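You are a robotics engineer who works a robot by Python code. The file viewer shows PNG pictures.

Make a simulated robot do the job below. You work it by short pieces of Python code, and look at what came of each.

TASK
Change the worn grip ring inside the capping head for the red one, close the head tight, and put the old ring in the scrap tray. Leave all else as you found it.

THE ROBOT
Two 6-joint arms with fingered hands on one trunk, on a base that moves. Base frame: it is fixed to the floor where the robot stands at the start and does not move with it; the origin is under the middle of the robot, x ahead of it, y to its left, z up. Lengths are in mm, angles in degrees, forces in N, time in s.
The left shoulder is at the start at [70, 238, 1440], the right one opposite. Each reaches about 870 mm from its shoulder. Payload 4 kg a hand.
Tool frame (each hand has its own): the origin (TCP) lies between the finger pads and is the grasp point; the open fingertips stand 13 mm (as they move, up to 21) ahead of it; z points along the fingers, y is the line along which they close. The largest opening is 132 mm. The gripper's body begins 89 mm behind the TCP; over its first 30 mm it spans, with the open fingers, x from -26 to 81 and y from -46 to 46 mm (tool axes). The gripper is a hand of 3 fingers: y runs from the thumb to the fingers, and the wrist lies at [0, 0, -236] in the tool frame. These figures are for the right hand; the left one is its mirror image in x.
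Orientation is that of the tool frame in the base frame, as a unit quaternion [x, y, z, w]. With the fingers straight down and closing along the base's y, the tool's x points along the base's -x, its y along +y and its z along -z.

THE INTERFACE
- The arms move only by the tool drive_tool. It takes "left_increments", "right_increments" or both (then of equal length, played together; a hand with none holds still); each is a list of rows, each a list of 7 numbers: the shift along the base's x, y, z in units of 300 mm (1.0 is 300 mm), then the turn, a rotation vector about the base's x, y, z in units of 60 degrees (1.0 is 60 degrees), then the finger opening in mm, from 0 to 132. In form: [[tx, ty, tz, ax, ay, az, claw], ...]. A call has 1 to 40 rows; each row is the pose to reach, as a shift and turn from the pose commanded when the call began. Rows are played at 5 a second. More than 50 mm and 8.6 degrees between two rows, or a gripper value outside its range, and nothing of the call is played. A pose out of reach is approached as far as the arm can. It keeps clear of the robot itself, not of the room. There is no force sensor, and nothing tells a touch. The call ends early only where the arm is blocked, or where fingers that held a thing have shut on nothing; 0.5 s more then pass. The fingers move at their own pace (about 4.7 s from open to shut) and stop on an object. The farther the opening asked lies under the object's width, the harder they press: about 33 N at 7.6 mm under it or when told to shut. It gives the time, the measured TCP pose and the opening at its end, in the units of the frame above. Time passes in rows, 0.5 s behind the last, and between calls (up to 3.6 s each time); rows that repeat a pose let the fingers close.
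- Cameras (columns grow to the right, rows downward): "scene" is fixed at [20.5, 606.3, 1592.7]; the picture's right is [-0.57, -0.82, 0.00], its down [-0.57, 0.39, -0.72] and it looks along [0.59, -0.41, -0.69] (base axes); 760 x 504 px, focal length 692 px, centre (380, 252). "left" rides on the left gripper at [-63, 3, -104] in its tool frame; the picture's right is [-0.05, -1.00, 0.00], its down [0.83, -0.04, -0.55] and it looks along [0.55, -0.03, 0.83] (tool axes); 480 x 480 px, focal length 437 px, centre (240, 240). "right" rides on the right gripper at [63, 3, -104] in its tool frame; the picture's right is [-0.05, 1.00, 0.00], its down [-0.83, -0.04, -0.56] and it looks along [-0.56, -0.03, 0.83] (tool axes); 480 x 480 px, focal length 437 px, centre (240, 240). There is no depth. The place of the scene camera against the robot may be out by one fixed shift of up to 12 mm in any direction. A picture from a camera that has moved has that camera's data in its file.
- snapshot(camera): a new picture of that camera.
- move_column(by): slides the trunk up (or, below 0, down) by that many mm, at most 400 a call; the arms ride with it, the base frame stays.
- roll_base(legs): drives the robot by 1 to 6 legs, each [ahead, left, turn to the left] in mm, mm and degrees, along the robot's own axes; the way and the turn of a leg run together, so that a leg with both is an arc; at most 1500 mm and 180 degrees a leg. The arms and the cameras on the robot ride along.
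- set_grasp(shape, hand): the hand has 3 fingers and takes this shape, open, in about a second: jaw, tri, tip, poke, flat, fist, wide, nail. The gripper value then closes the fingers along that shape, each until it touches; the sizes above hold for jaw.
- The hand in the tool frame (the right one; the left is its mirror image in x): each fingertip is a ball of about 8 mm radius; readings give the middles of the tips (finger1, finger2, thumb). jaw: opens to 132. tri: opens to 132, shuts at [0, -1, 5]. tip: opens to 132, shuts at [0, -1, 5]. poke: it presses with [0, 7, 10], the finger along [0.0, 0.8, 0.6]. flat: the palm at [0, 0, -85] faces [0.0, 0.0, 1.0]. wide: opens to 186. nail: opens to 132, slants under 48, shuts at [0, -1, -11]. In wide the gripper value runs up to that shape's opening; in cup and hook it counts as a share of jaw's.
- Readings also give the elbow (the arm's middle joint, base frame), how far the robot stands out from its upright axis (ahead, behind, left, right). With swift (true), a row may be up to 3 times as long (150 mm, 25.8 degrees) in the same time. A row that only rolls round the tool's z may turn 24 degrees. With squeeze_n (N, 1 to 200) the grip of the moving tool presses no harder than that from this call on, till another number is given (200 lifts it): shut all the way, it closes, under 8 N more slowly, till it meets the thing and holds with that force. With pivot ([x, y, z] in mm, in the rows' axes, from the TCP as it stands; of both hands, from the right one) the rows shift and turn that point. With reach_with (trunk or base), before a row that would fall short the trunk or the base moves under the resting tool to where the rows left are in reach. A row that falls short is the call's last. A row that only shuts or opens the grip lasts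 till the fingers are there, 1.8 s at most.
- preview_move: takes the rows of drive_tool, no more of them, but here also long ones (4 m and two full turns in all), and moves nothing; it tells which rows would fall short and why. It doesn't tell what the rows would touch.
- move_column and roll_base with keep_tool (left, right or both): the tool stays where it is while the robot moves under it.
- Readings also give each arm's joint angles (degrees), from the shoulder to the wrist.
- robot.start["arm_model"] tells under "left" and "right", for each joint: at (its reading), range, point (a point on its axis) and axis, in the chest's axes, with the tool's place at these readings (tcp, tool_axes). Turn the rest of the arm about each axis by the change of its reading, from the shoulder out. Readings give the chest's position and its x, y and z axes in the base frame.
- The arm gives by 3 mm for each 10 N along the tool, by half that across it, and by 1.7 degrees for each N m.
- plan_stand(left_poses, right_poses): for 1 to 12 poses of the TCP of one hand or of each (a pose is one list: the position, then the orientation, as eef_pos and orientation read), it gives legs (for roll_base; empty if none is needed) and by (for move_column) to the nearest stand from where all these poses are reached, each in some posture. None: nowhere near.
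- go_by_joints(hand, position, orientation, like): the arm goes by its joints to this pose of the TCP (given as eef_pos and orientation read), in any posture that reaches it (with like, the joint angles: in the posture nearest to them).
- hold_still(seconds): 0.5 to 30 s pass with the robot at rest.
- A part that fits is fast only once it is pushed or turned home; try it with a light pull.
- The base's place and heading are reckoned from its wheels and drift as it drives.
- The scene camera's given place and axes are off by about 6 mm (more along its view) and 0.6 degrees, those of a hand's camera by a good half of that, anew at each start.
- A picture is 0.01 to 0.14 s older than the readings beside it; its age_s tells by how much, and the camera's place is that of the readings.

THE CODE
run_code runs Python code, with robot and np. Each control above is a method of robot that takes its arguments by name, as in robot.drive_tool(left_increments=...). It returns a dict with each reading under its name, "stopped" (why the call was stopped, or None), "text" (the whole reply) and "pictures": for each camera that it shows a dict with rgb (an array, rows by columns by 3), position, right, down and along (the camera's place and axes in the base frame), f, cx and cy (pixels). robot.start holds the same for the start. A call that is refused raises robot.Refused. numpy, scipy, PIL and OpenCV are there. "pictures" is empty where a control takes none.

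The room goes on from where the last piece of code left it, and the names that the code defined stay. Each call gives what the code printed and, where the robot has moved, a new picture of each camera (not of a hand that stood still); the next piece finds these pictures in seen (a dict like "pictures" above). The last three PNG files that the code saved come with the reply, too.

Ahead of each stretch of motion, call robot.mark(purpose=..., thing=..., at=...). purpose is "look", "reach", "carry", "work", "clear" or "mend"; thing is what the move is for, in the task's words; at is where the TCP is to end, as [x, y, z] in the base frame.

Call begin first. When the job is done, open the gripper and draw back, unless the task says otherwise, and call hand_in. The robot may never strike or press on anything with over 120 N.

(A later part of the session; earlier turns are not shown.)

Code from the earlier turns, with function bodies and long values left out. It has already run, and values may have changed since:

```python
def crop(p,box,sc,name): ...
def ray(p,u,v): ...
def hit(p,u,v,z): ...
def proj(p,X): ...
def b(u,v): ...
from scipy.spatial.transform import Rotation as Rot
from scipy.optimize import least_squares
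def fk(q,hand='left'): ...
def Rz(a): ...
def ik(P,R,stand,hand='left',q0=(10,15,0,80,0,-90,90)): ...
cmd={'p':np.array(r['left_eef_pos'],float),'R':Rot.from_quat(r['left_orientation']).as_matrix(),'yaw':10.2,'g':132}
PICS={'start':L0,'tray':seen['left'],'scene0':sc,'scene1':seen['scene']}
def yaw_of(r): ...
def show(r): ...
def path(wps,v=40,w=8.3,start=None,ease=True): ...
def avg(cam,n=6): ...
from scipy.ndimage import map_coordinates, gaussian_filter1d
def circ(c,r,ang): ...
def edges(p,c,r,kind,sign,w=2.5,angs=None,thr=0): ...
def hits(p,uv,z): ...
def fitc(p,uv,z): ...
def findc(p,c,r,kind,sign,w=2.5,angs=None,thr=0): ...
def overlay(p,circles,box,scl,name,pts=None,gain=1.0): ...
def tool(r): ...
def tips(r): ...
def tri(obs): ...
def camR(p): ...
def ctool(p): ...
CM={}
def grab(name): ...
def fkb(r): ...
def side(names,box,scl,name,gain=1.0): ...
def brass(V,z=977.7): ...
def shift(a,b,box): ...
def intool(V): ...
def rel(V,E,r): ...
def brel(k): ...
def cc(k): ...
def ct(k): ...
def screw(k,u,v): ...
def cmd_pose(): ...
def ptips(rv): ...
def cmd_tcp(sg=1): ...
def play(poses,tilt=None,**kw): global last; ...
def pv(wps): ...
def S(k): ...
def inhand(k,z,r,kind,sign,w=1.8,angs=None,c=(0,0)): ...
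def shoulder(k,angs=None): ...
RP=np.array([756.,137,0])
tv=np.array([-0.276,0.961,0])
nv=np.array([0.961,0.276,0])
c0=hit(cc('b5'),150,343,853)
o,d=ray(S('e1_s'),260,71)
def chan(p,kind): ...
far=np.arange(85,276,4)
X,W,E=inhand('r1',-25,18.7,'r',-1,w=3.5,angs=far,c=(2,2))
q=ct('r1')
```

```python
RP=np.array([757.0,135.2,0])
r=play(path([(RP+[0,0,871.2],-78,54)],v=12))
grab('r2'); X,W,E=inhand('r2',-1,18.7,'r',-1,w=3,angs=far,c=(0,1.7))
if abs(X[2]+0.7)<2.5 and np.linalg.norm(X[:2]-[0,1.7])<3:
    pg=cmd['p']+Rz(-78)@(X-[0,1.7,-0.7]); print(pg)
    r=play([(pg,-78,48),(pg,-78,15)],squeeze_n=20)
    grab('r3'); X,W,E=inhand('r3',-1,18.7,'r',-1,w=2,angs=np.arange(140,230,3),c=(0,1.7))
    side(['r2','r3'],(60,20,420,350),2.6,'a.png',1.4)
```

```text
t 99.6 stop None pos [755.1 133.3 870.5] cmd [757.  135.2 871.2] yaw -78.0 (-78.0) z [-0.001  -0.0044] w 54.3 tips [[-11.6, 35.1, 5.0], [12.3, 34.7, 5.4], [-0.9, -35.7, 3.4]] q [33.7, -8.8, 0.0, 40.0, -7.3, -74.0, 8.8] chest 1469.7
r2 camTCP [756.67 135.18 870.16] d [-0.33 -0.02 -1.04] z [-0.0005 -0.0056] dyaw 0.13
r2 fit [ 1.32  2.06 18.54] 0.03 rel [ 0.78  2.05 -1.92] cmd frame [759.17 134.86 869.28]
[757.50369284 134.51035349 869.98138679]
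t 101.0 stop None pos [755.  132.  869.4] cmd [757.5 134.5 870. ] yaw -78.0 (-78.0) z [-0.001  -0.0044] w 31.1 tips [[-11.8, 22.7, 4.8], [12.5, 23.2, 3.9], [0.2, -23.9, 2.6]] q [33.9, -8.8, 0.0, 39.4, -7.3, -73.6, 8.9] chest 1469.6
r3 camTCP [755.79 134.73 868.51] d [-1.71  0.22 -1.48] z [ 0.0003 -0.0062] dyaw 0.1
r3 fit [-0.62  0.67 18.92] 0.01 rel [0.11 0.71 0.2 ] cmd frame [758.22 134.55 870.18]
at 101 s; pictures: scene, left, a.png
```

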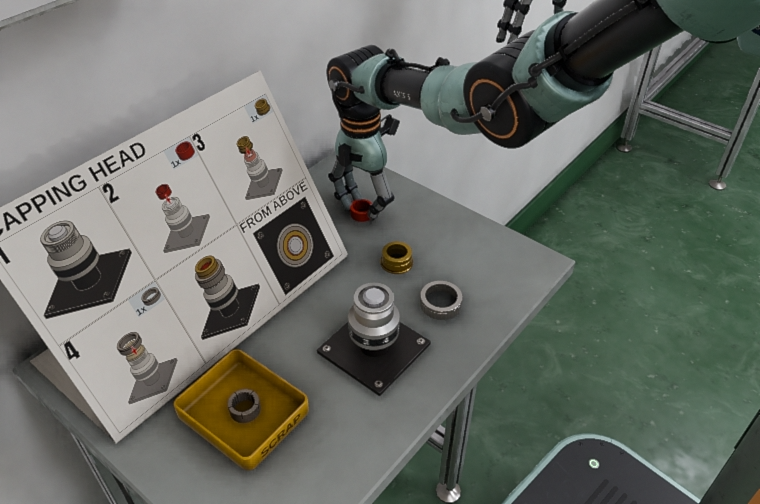

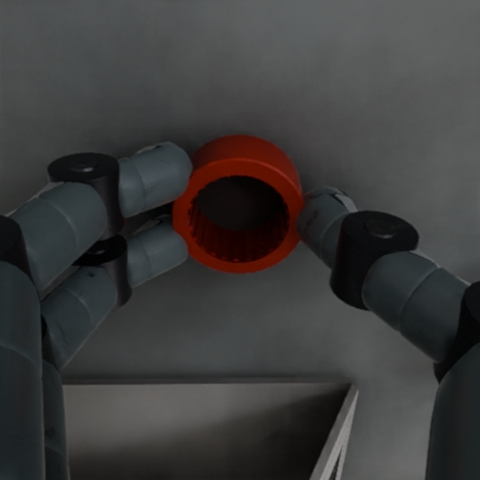

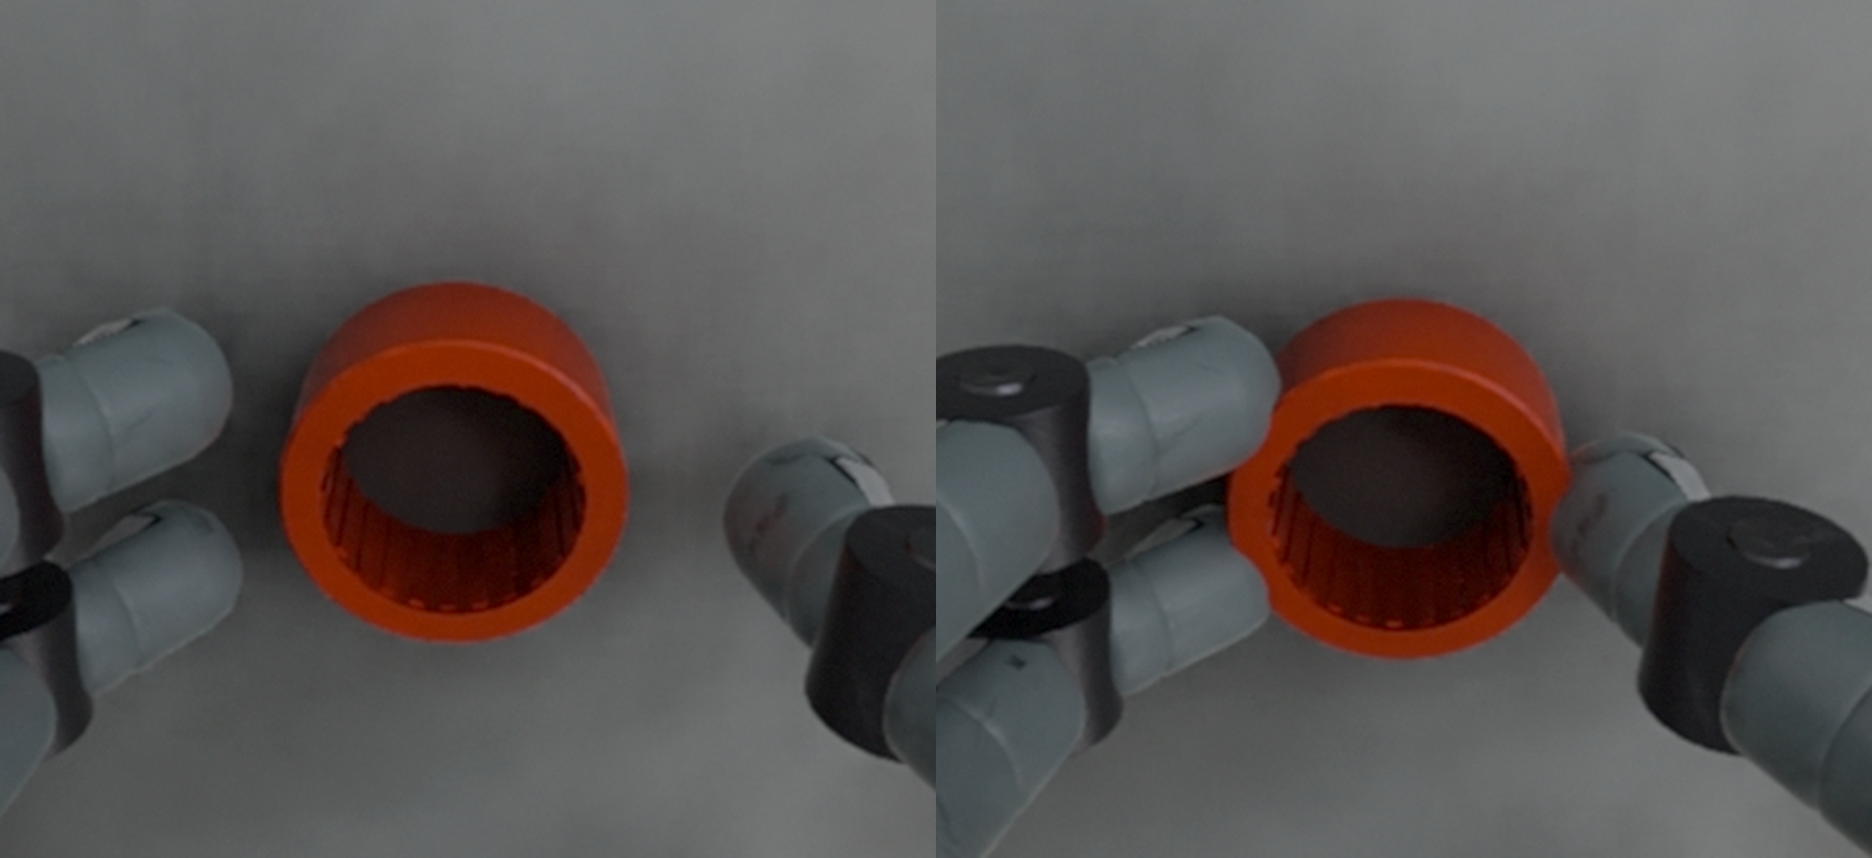

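```python
robot.mark(purpose='carry',thing='red grip ring',at=[517,274,970])
HR=np.array([516.8,274.6,0])
r=play(path([(pg+[0,0,24],-78,15),((715,152,925),-77,15),((660,167,958),-73,15),((570,224,995),-65,15),(HR+[0,0,996],-60,15)],v=38)+[(HR+[0,0,988],-60,15),(HR+[0,0,982],-60,15)])
grab('r4'); shoulder('r4')
def recess(k,angs=np.arange(-60,61,3)):
    q=cc(k); v,e,E=findc(q,[517.3,275,955.8],19.15,'g',1,w=2,angs=CM[k]['yaw']+angs)
    X=hits(q,E,955.8)[:,:2]; c=least_squares(lambda c:np.linalg.norm(X-c,axis=1)-19.15,v[:2],loss='cauchy',f_scale=.2).x
    print(k,'recess',v.round(2),round(e,3),c.round(2)); return c
X,W,E=inhand('r4',-0.7,18.7,'r',-1,w=2,angs=np.arange(140,230,3),c=(0,0.7))
vb=findc(ct('r4'),[0,0.7,-17.5],18.7,'r',-1,w=2,angs=np.arange(-65,30,3))[0]; print('bottom',vb,cmd['p']+Rz(-60)@[vb[0],vb[1],0])
c=recess('r4')
overlay(cc('r4'),[([*c,955.8],19.15),([*c,955.8],25.2)],(130,30,350,290),4.5,'a.png',gain=1.3)
side(['o3_s','r4_s'],(325,230,425,365),8,'b.png')
```

```text
t 104.5 stop None pos [515.4 272.8 983.5] cmd [516.8 274.6 982. ] yaw -60.0 (-60.0) z [ 0.0035 -0.002 ] w 31.1 tips [[-11.8, 22.7, 4.8], [12.5, 23.2, 3.9], [0.2, -23.9, 2.6]] q [-11.8, 25.3, 0.0, 116.2, 25.3, -101.6, 31.0] chest 1470.6
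r4 camTCP [517.2  274.35 982.14] d [ 0.4  -0.25  0.14] z [ 0.0058 -0.0029] dyaw 0.0
r4 shoulder [515.21 275.44  33.21] 0.022 fixed r [515.4  275.12]
r4 fit [-0.63  0.64 18.61] 0.039 rel [-0.93  0.62 -1.21] cmd frame [516.87 275.72 980.79]
bottom [-0.91640192  0.70530296 19.14136828] [516.95260932 275.74627883 982.        ]
r4 recess [516.06 274.71  19.24] 0.022 [516.12 274.62]
at 105 s; pictures: scene, left, a.png, b.png
```

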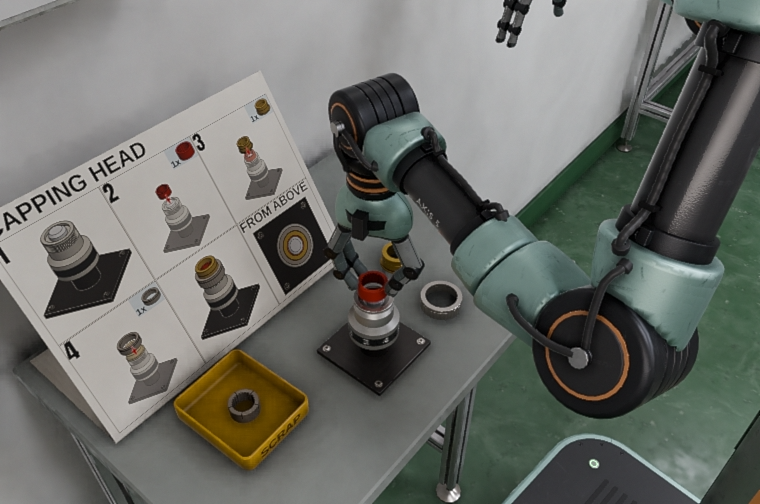

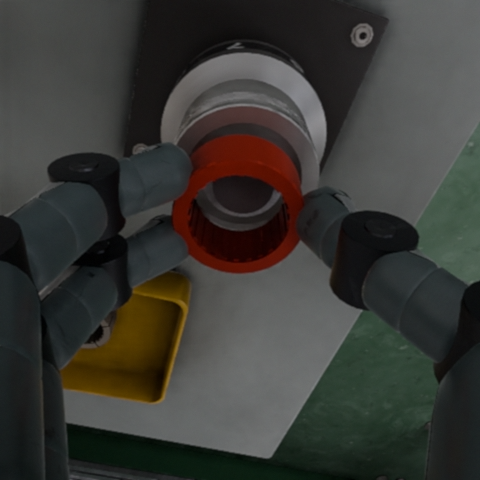

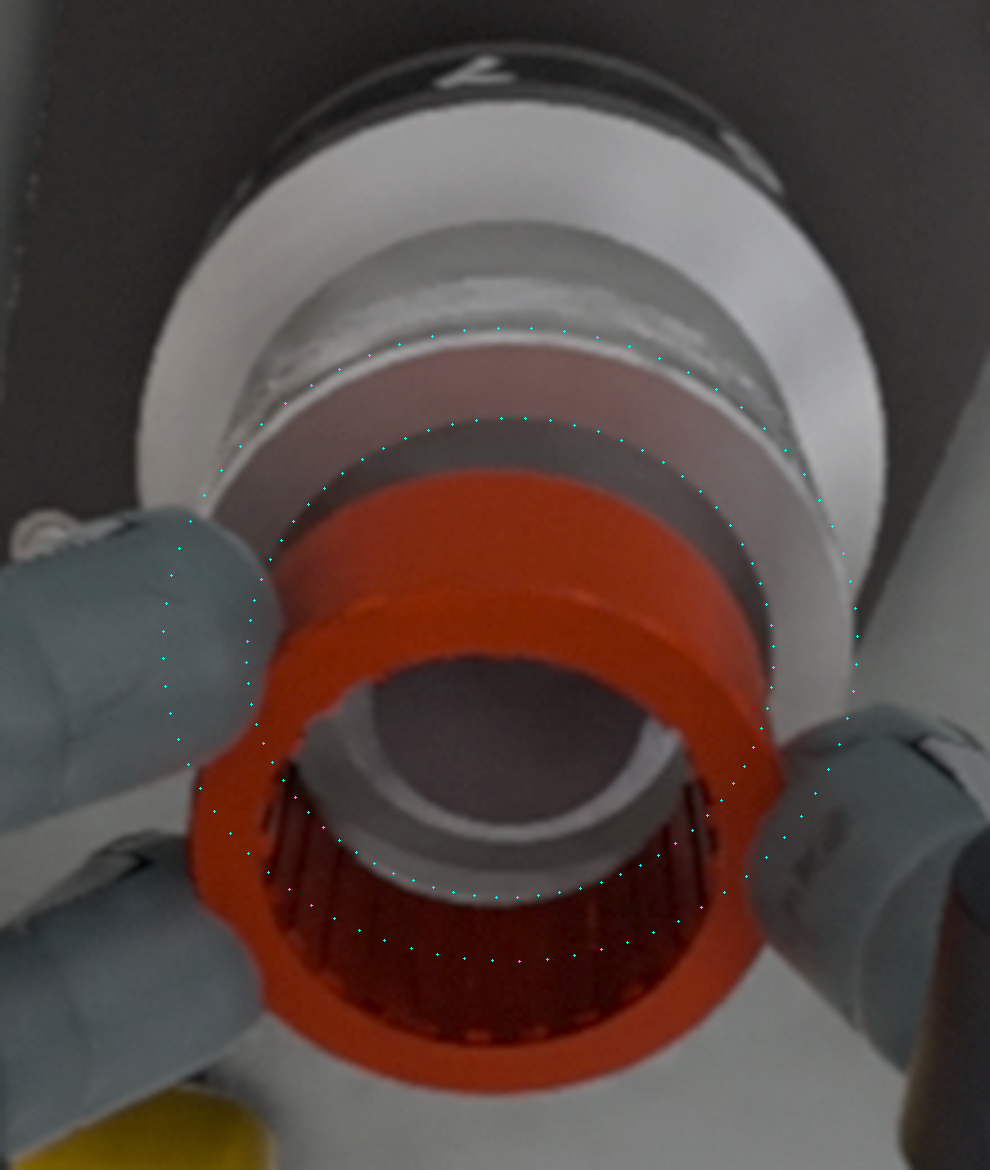

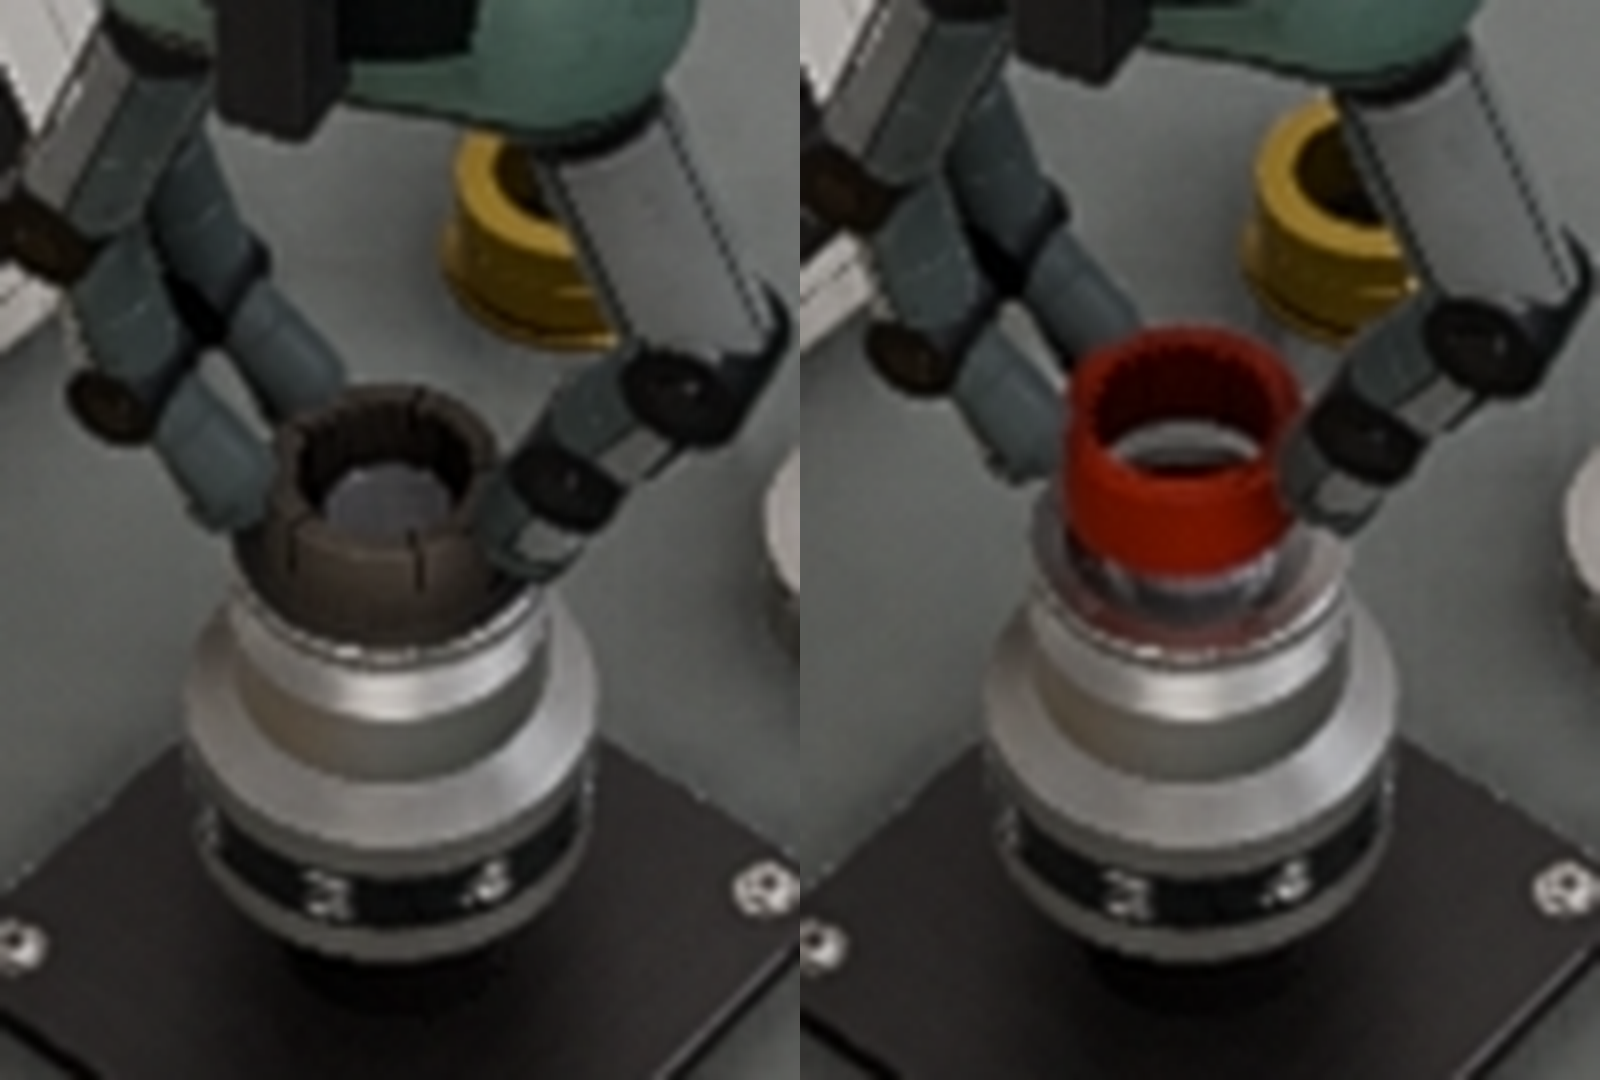

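```python
HR=HR+[-0.8,-0.9,0]
r=play([(HR+[0,0,z],-60,15) for z in (980,977.5,975,972.5,970.5,968.5)])
grab('r5'); shoulder('r5')
X,W,E=inhand('r5',-0.7,18.7,'r',-1,w=2,angs=np.arange(140,230,3),c=(0,0.7))
side(['o3','r5'],(60,20,420,350),2.6,'a.png',1.4)
side(['o3_s','r5_s'],(325,230,425,365),8,'b.png')
```

```text
t 106.2 stop None pos [514.1 273.1 969.5] cmd [516.  273.7 968.5] yaw -60.0 (-60.0) z [ 0.0045 -0.0003] w 31.4 tips [[-12.2, 22.1, 4.0], [12.5, 23.2, 3.9], [0.2, -23.9, 2.6]] q [-12.1, 24.1, 0.0, 114.6, 23.9, -99.9, 29.8] chest 1470.9
r5 camTCP [514.11 275.2  970.93] d [-1.89  1.5   2.43] z [ 0.0066 -0.0007] dyaw -0.02
r5 shoulder [515.85 274.15  32.72] 0.045 fixed r [515.75 274.34]
r5 fit [ 0.45  0.52 19.58] 0.037 rel [3.25 0.66 4.  ] cmd frame [518.2  271.22 972.5 ]
at 106 s; pictures: scene, left, a.png, b.png
```

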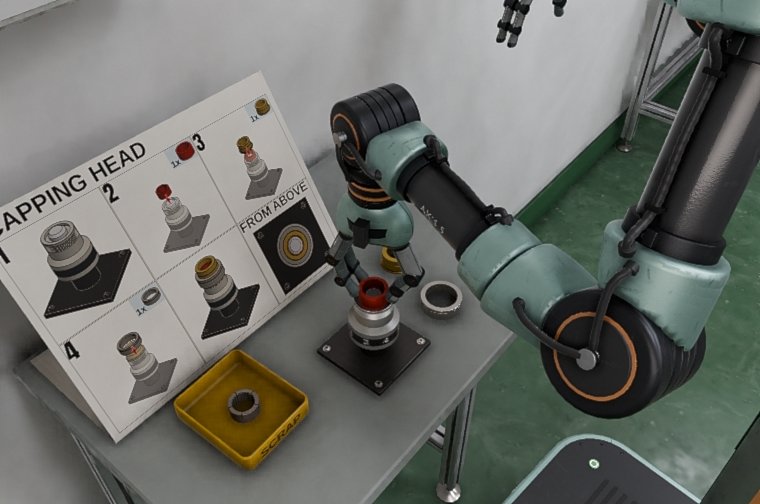

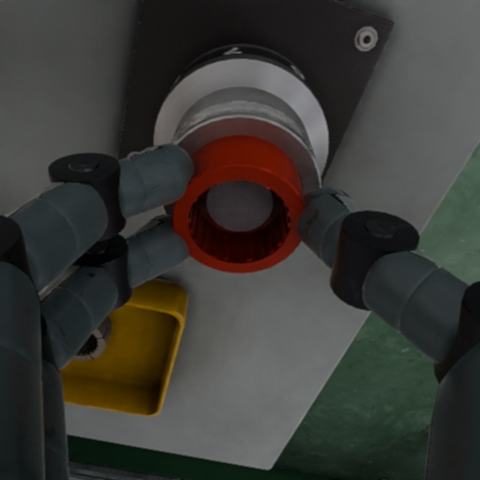

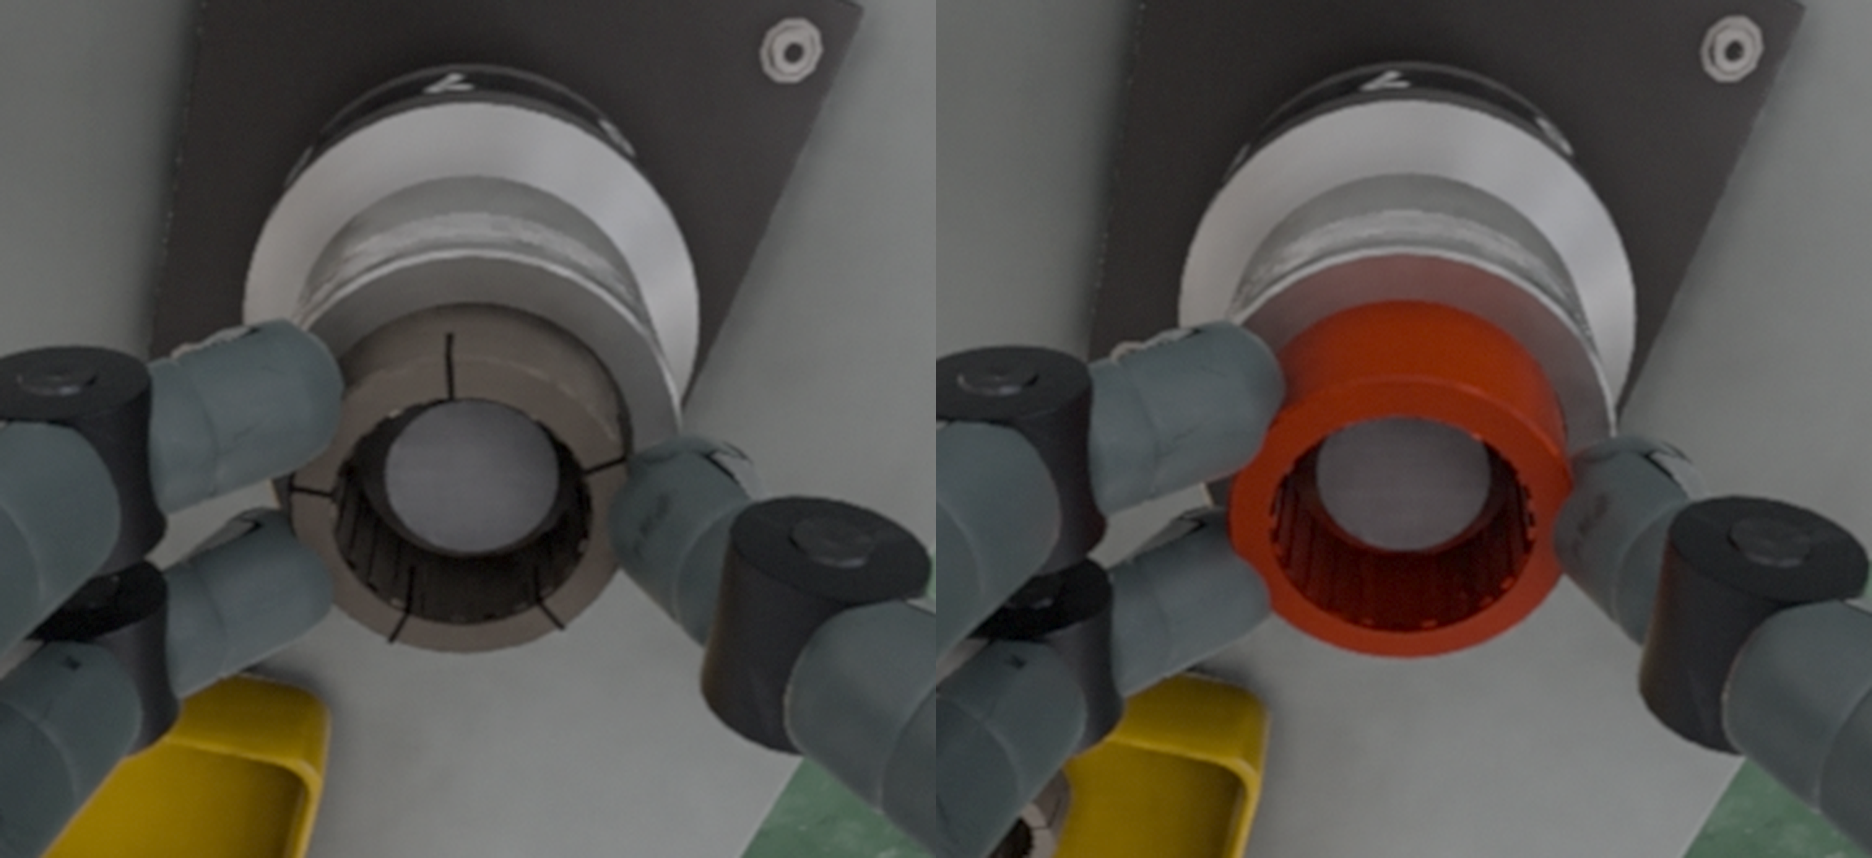

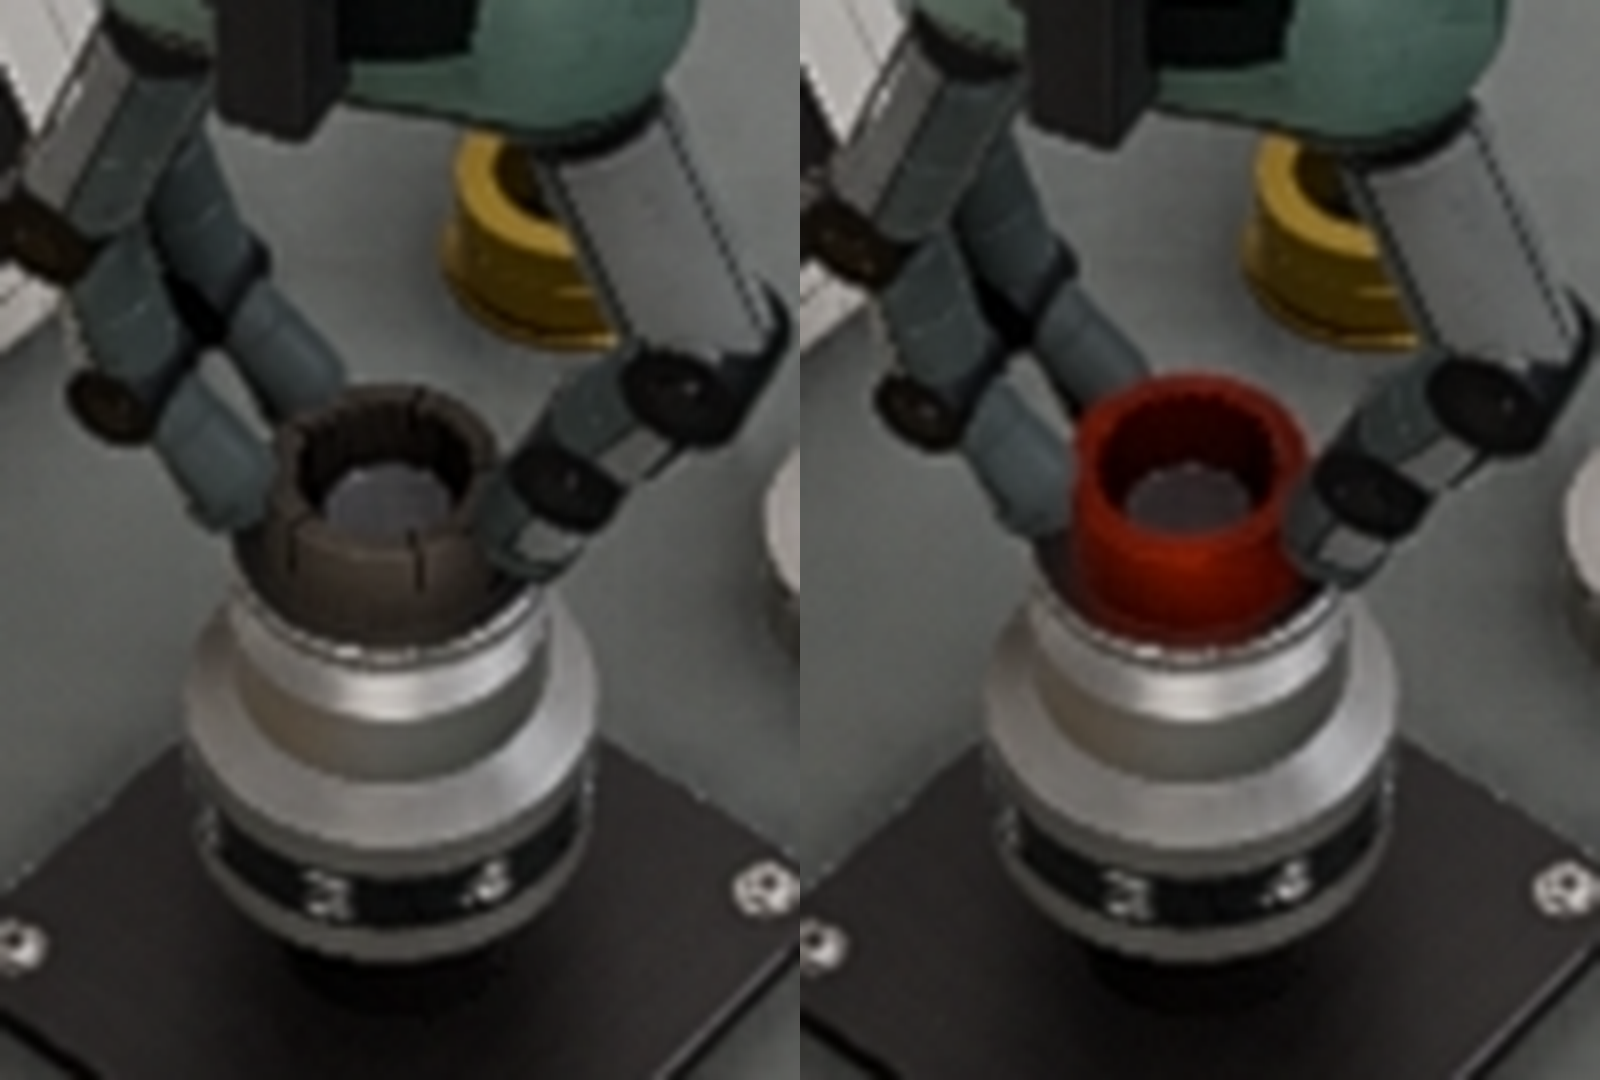

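```python
HR=HR+np.array([-0.5,0.866,0])*1.1
r=play([(HR+[0,0,970.3],-60,15),(HR+[0,0,970.3],-60,54)])
grab('r6'); shoulder('r6')
X,W,E=inhand('r6',-0.7,18.7,'r',-1,w=2,angs=far,c=(0,0.7))
side(['o2','r6'],(60,20,420,350),2.6,'a.png',1.4)
side(['o2_s','r6_s'],(325,230,425,365),8,'b.png')
```

```text
t 107.6 stop None pos [512.9 273.1 969.6] cmd [515.4 274.7 970.3] yaw -60.0 (-60.0) z [ 0.0035 -0.002 ] w 53.5 tips [[-11.3, 34.1, 5.3], [12.4, 35.3, 4.9], [0.1, -36.4, 3.7]] q [-12.2, 24.2, 0.0, 114.5, 24.1, -99.8, 29.8] chest 1469.6
r6 camTCP [514.78 274.32 970.59] d [-0.67 -0.33  0.29] z [ 0.0051 -0.0006] dyaw -0.05
r6 shoulder [514.88 275.87  33.31] 0.02 fixed r [515.14 275.45]
r6 fit [-0.26  0.52 19.16] 0.112 rel [1.24 0.59 1.8 ] cmd frame [516.59 273.87 972.1 ]
at 108 s; pictures: scene, left, a.png, b.png
```

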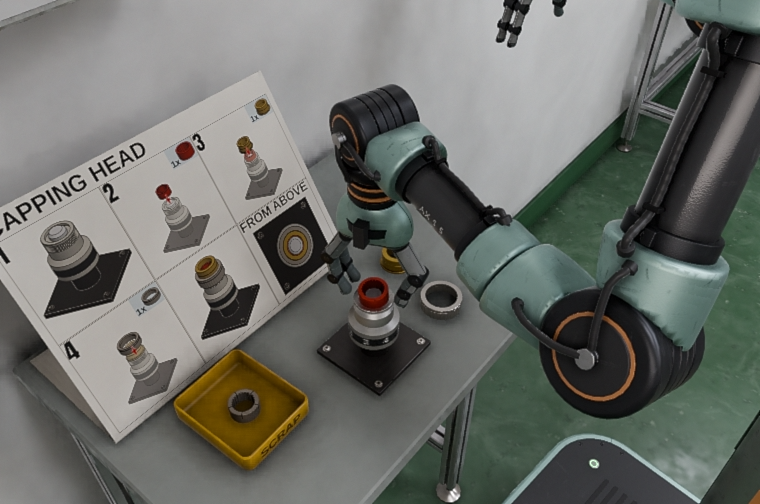

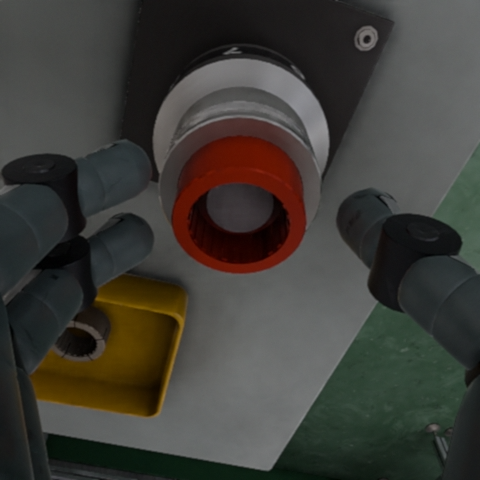

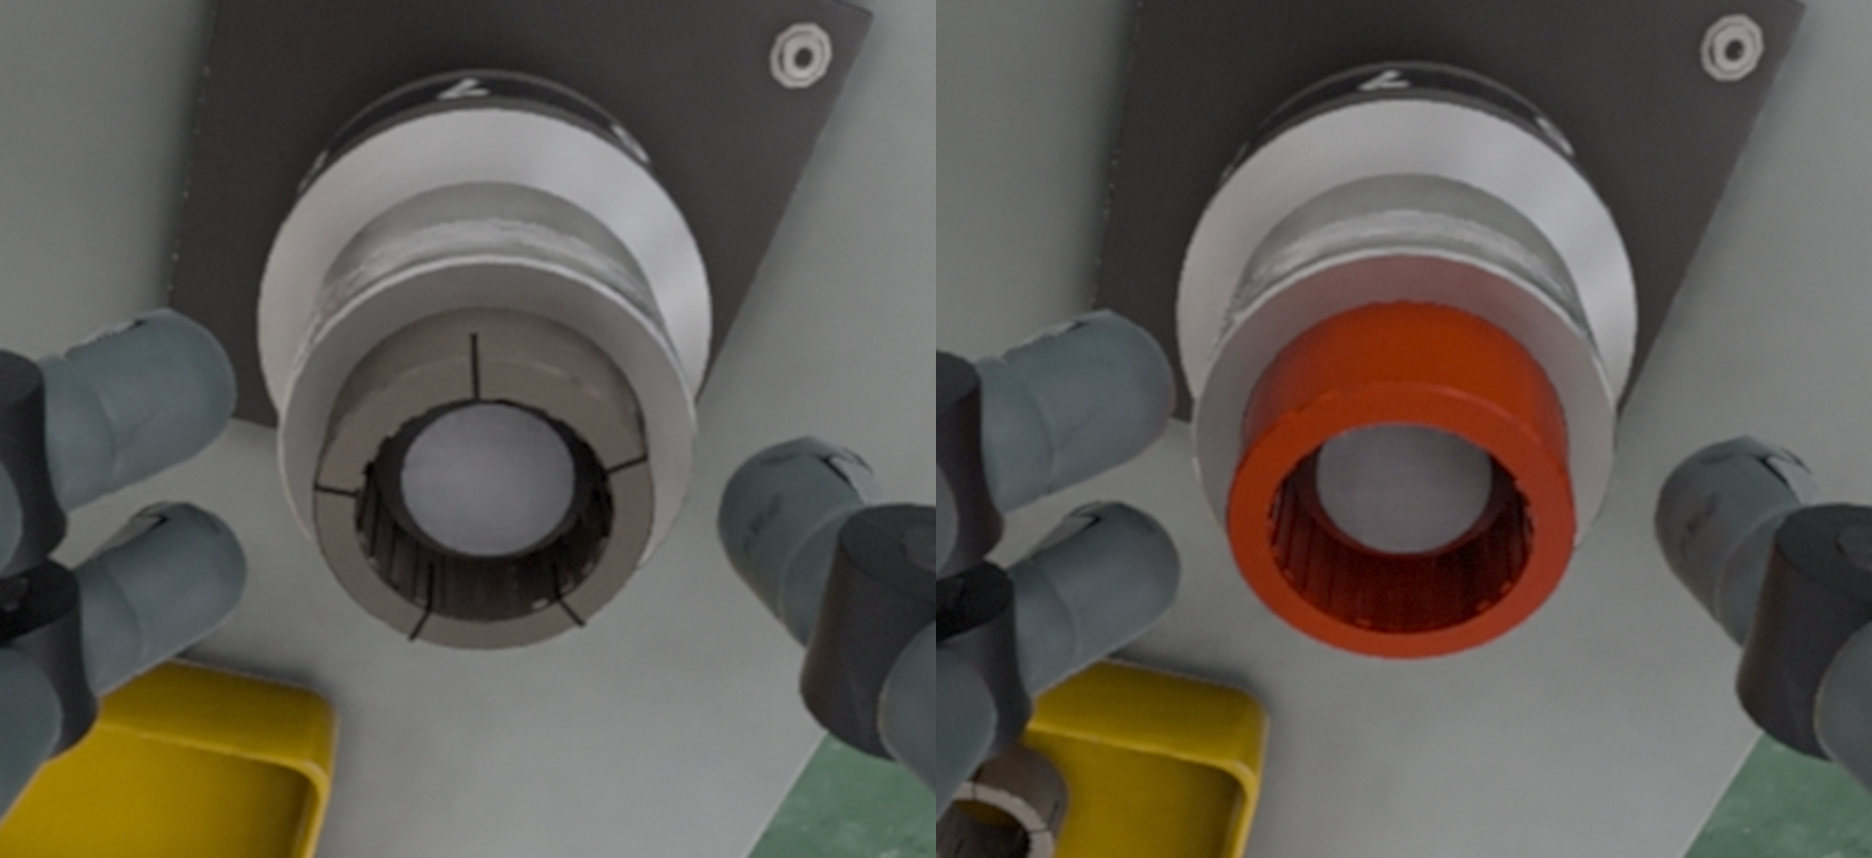

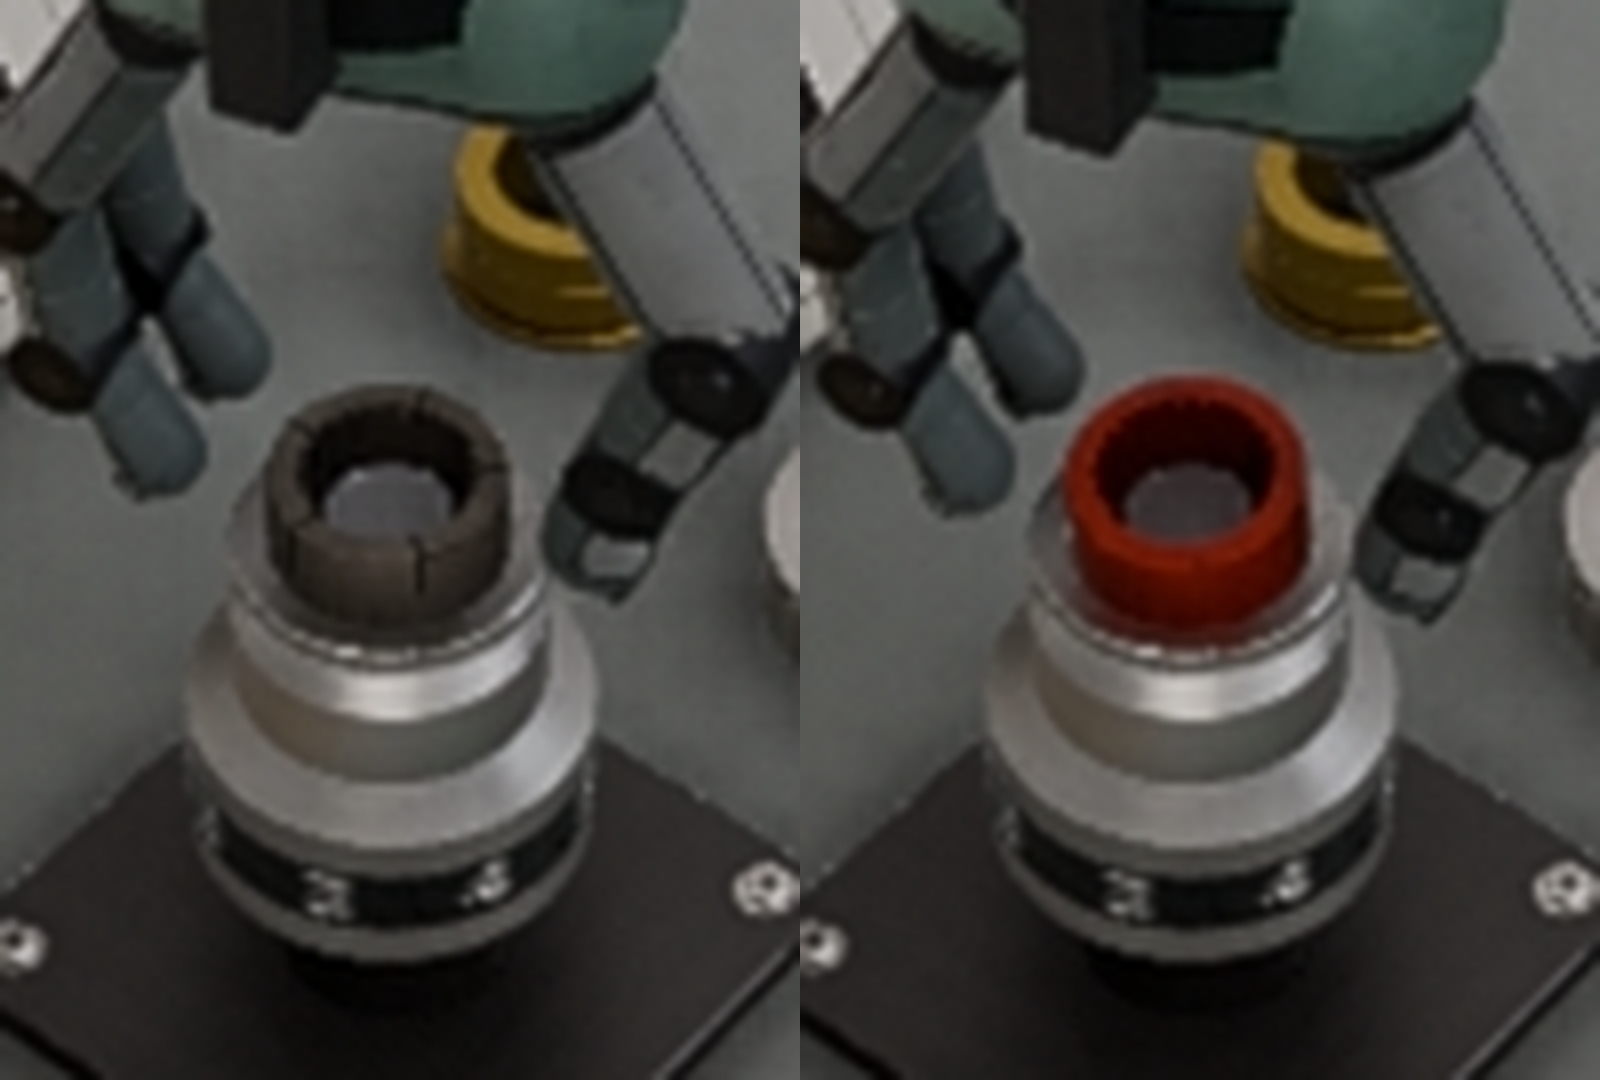

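```python
A=avg('left',6); PICS['r6']['rgb']=A['rgb']
def bodyrim(k,angs=np.r_[-100:101:4]):
    q=cc(k); I=chan(q,'G'); pts=[]
    for a in CM[k]['yaw']+angs:
        rr=np.linspace(22,28,61); uv=proj(q,circ([516,275,955.8],rr,np.full(61,a))); v=gaussian_filter1d(map_coordinates(I,[uv[:,1]-.5,uv[:,0]-.5],order=1),3,order=2); j=v.argmin()
        if 3<j<57: pts.append(uv[j])
    v,e=fitc(q,np.array(pts),955.8); X=hits(q,np.array(pts),955.8)[:,:2]
    print(k,'rim',v.round(2),round(e,3)); return v
for k in ('e1','r4','o2','o3','r5','r6'): v=bodyrim(k,np.r_[-60:61:3])
def circ3(c,tilt,r,dz,ang):
    R=Rot.from_rotvec([tilt[0],tilt[1],0],degrees=True).as_matrix(); return circ([0,0,dz],r,ang)@R.T+c
def fit3(obs,x0):
    def f(x):
        R=Rot.from_rotvec([x[3],x[4],0],degrees=True).as_matrix(); out=[]
        for q,E,r,dz in obs:
            p=dict(q); p.update(position=R.T@(q['position']-x[:3]),right=R.T@q['right'],down=R.T@q['down'],along=R.T@q['along'])
            out.append(np.linalg.norm(hits(p,E,dz)[:,:2],axis=1)-r)
        return np.hstack(out)
    r=least_squares(f,x0,loss='cauchy',f_scale=.15); return r.x,np.median(abs(r.fun))
def ringpose(k,c):
    q=ct(k)
    Eo=findc(q,c,18.7,'r',-1,w=2,angs=far)[2]
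    vi,e,Ei=findc(q,c,13.9,'R',1,w=2.5,angs=np.r_[-70:71:3])
    x,e=fit3([(q,Eo,18.7,0),(q,Ei,13.9,0)],[*c,0,0]); print(k,'ring pose in hand frame',x.round(2),round(e,3),'cmd',(CM[k]['p']+Rz(CM[k]['yaw'])@x[:3]).round(2)); return x
ringpose('r1',[2,2.3,-25.5]);ringpose('r2',[0.8,2,-1.9]); x=ringpose('r6',[-1,0.5,0])
print('seat in hand frame',Rz(60)@(np.r_[v[:2],955.8]-cmd['p']))
overlay(ct('r6'),[],(150,100,330,290),6,'a.png',pts=proj(ct('r6'),np.vstack([circ3(x[:3],x[3:],18.7,dz,np.arange(0,360,10.)) for dz in (0,-17)])),gain=1.5)
```

```text
e1 rim [516.55 276.21  26.08] 0.099
r4 rim [516.03 274.72  24.67] 0.046
o2 rim [515.36 274.49  24.53] 0.033
o3 rim [516.73 274.57  24.49] 0.03
r5 rim [517.03 273.15  24.12] 0.031
r6 rim [515.85 274.91  24.54] 0.035
r1 ring pose in hand frame [  2.17   2.29 -25.25  -0.11  -0.05] 0.048 cmd [758.7  135.35 870.75]
r2 ring pose in hand frame [ 0.98  2.04 -1.72  0.07  0.13] 0.045 cmd [759.2  134.67 869.48]
r6 ring pose in hand frame [-1.62  0.76  0.11 -1.25 -6.12] 0.047 cmd [515.29 276.44 970.41]
seat in hand frame [ -0.02832864   0.47347058 -14.5       ]
at 108 s; pictures: a.png
```

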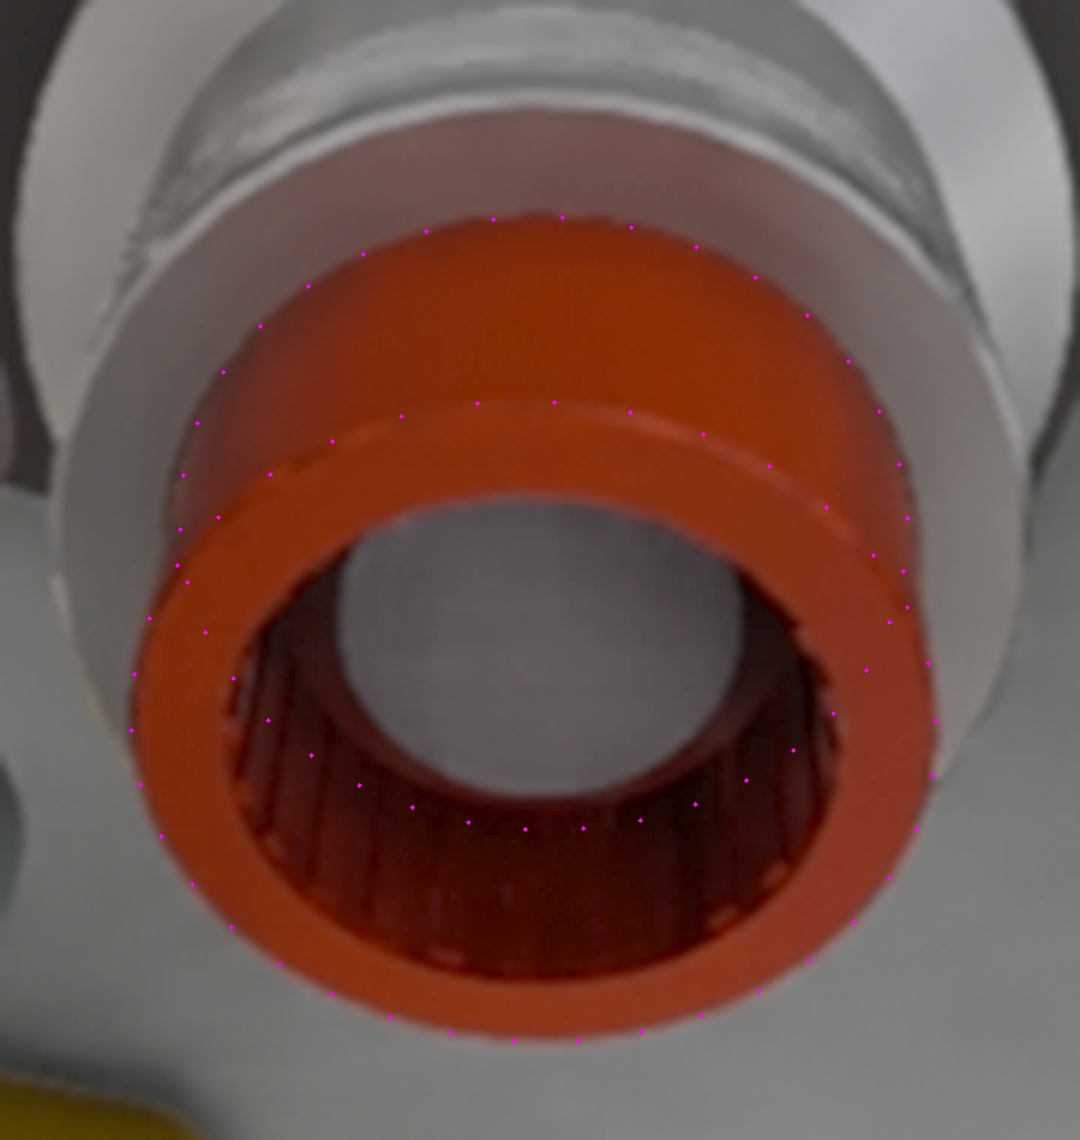

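```python
robot.mark(purpose='mend',thing='red grip ring',at=[515,276,970])
ux=Rz(-60)@[1,0,0]; uy=Rz(-60)@[0,1,0]
p0=cmd['p'].copy()
r=play([(p0-0.5*ux,-60,48),(p0-0.5*ux,-60,15),(p0-1.1*ux+[0,0,0.7],-60,15),(p0-1.7*ux+[0,0,0.7],-60,15)],squeeze_n=10)
grab('r7'); v=bodyrim('r7',np.r_[-60:61:3]); print('seat in hand frame',Rz(60)@(np.r_[v[:2],955.8]-cmd['p']))
far0=far; far=np.arange(140,235,3); x=ringpose('r7',[-1,0.5,0]); far=far0
side(['r6','r7'],(120,60,360,300),4,'a.png',1.4)
side(['r6_s','r7_s'],(325,230,425,365),8,'b.png')
```

```text
t 110.2 stop None pos [513.7 273.9 971.2] cmd [514.6 276.1 971. ] yaw -60.0 (-60.0) z [ 0.0045 -0.0003] w 31.5 tips [[-11.4, 24.4, 5.6], [11.5, 24.2, 4.4], [0.0, -23.6, 4.3]] q [-12.5, 25.1, 0.0, 114.8, 24.9, -99.5, 30.3] chest 1469.5
r7 camTCP [514.9  274.92 970.98] d [ 0.3  -1.21 -0.02] z [ 0.0059 -0.0022] dyaw 0.02
r7 rim [516.3  274.62  24.52] 0.02
seat in hand frame [  2.15574051   0.7200082  -15.2       ]
r7 ring pose in hand frame [-0.91  1.11  1.58 -1.15 -8.94] 0.05 cmd [515.11 277.47 972.58]
at 110 s; pictures: scene, left, a.png, b.png
```

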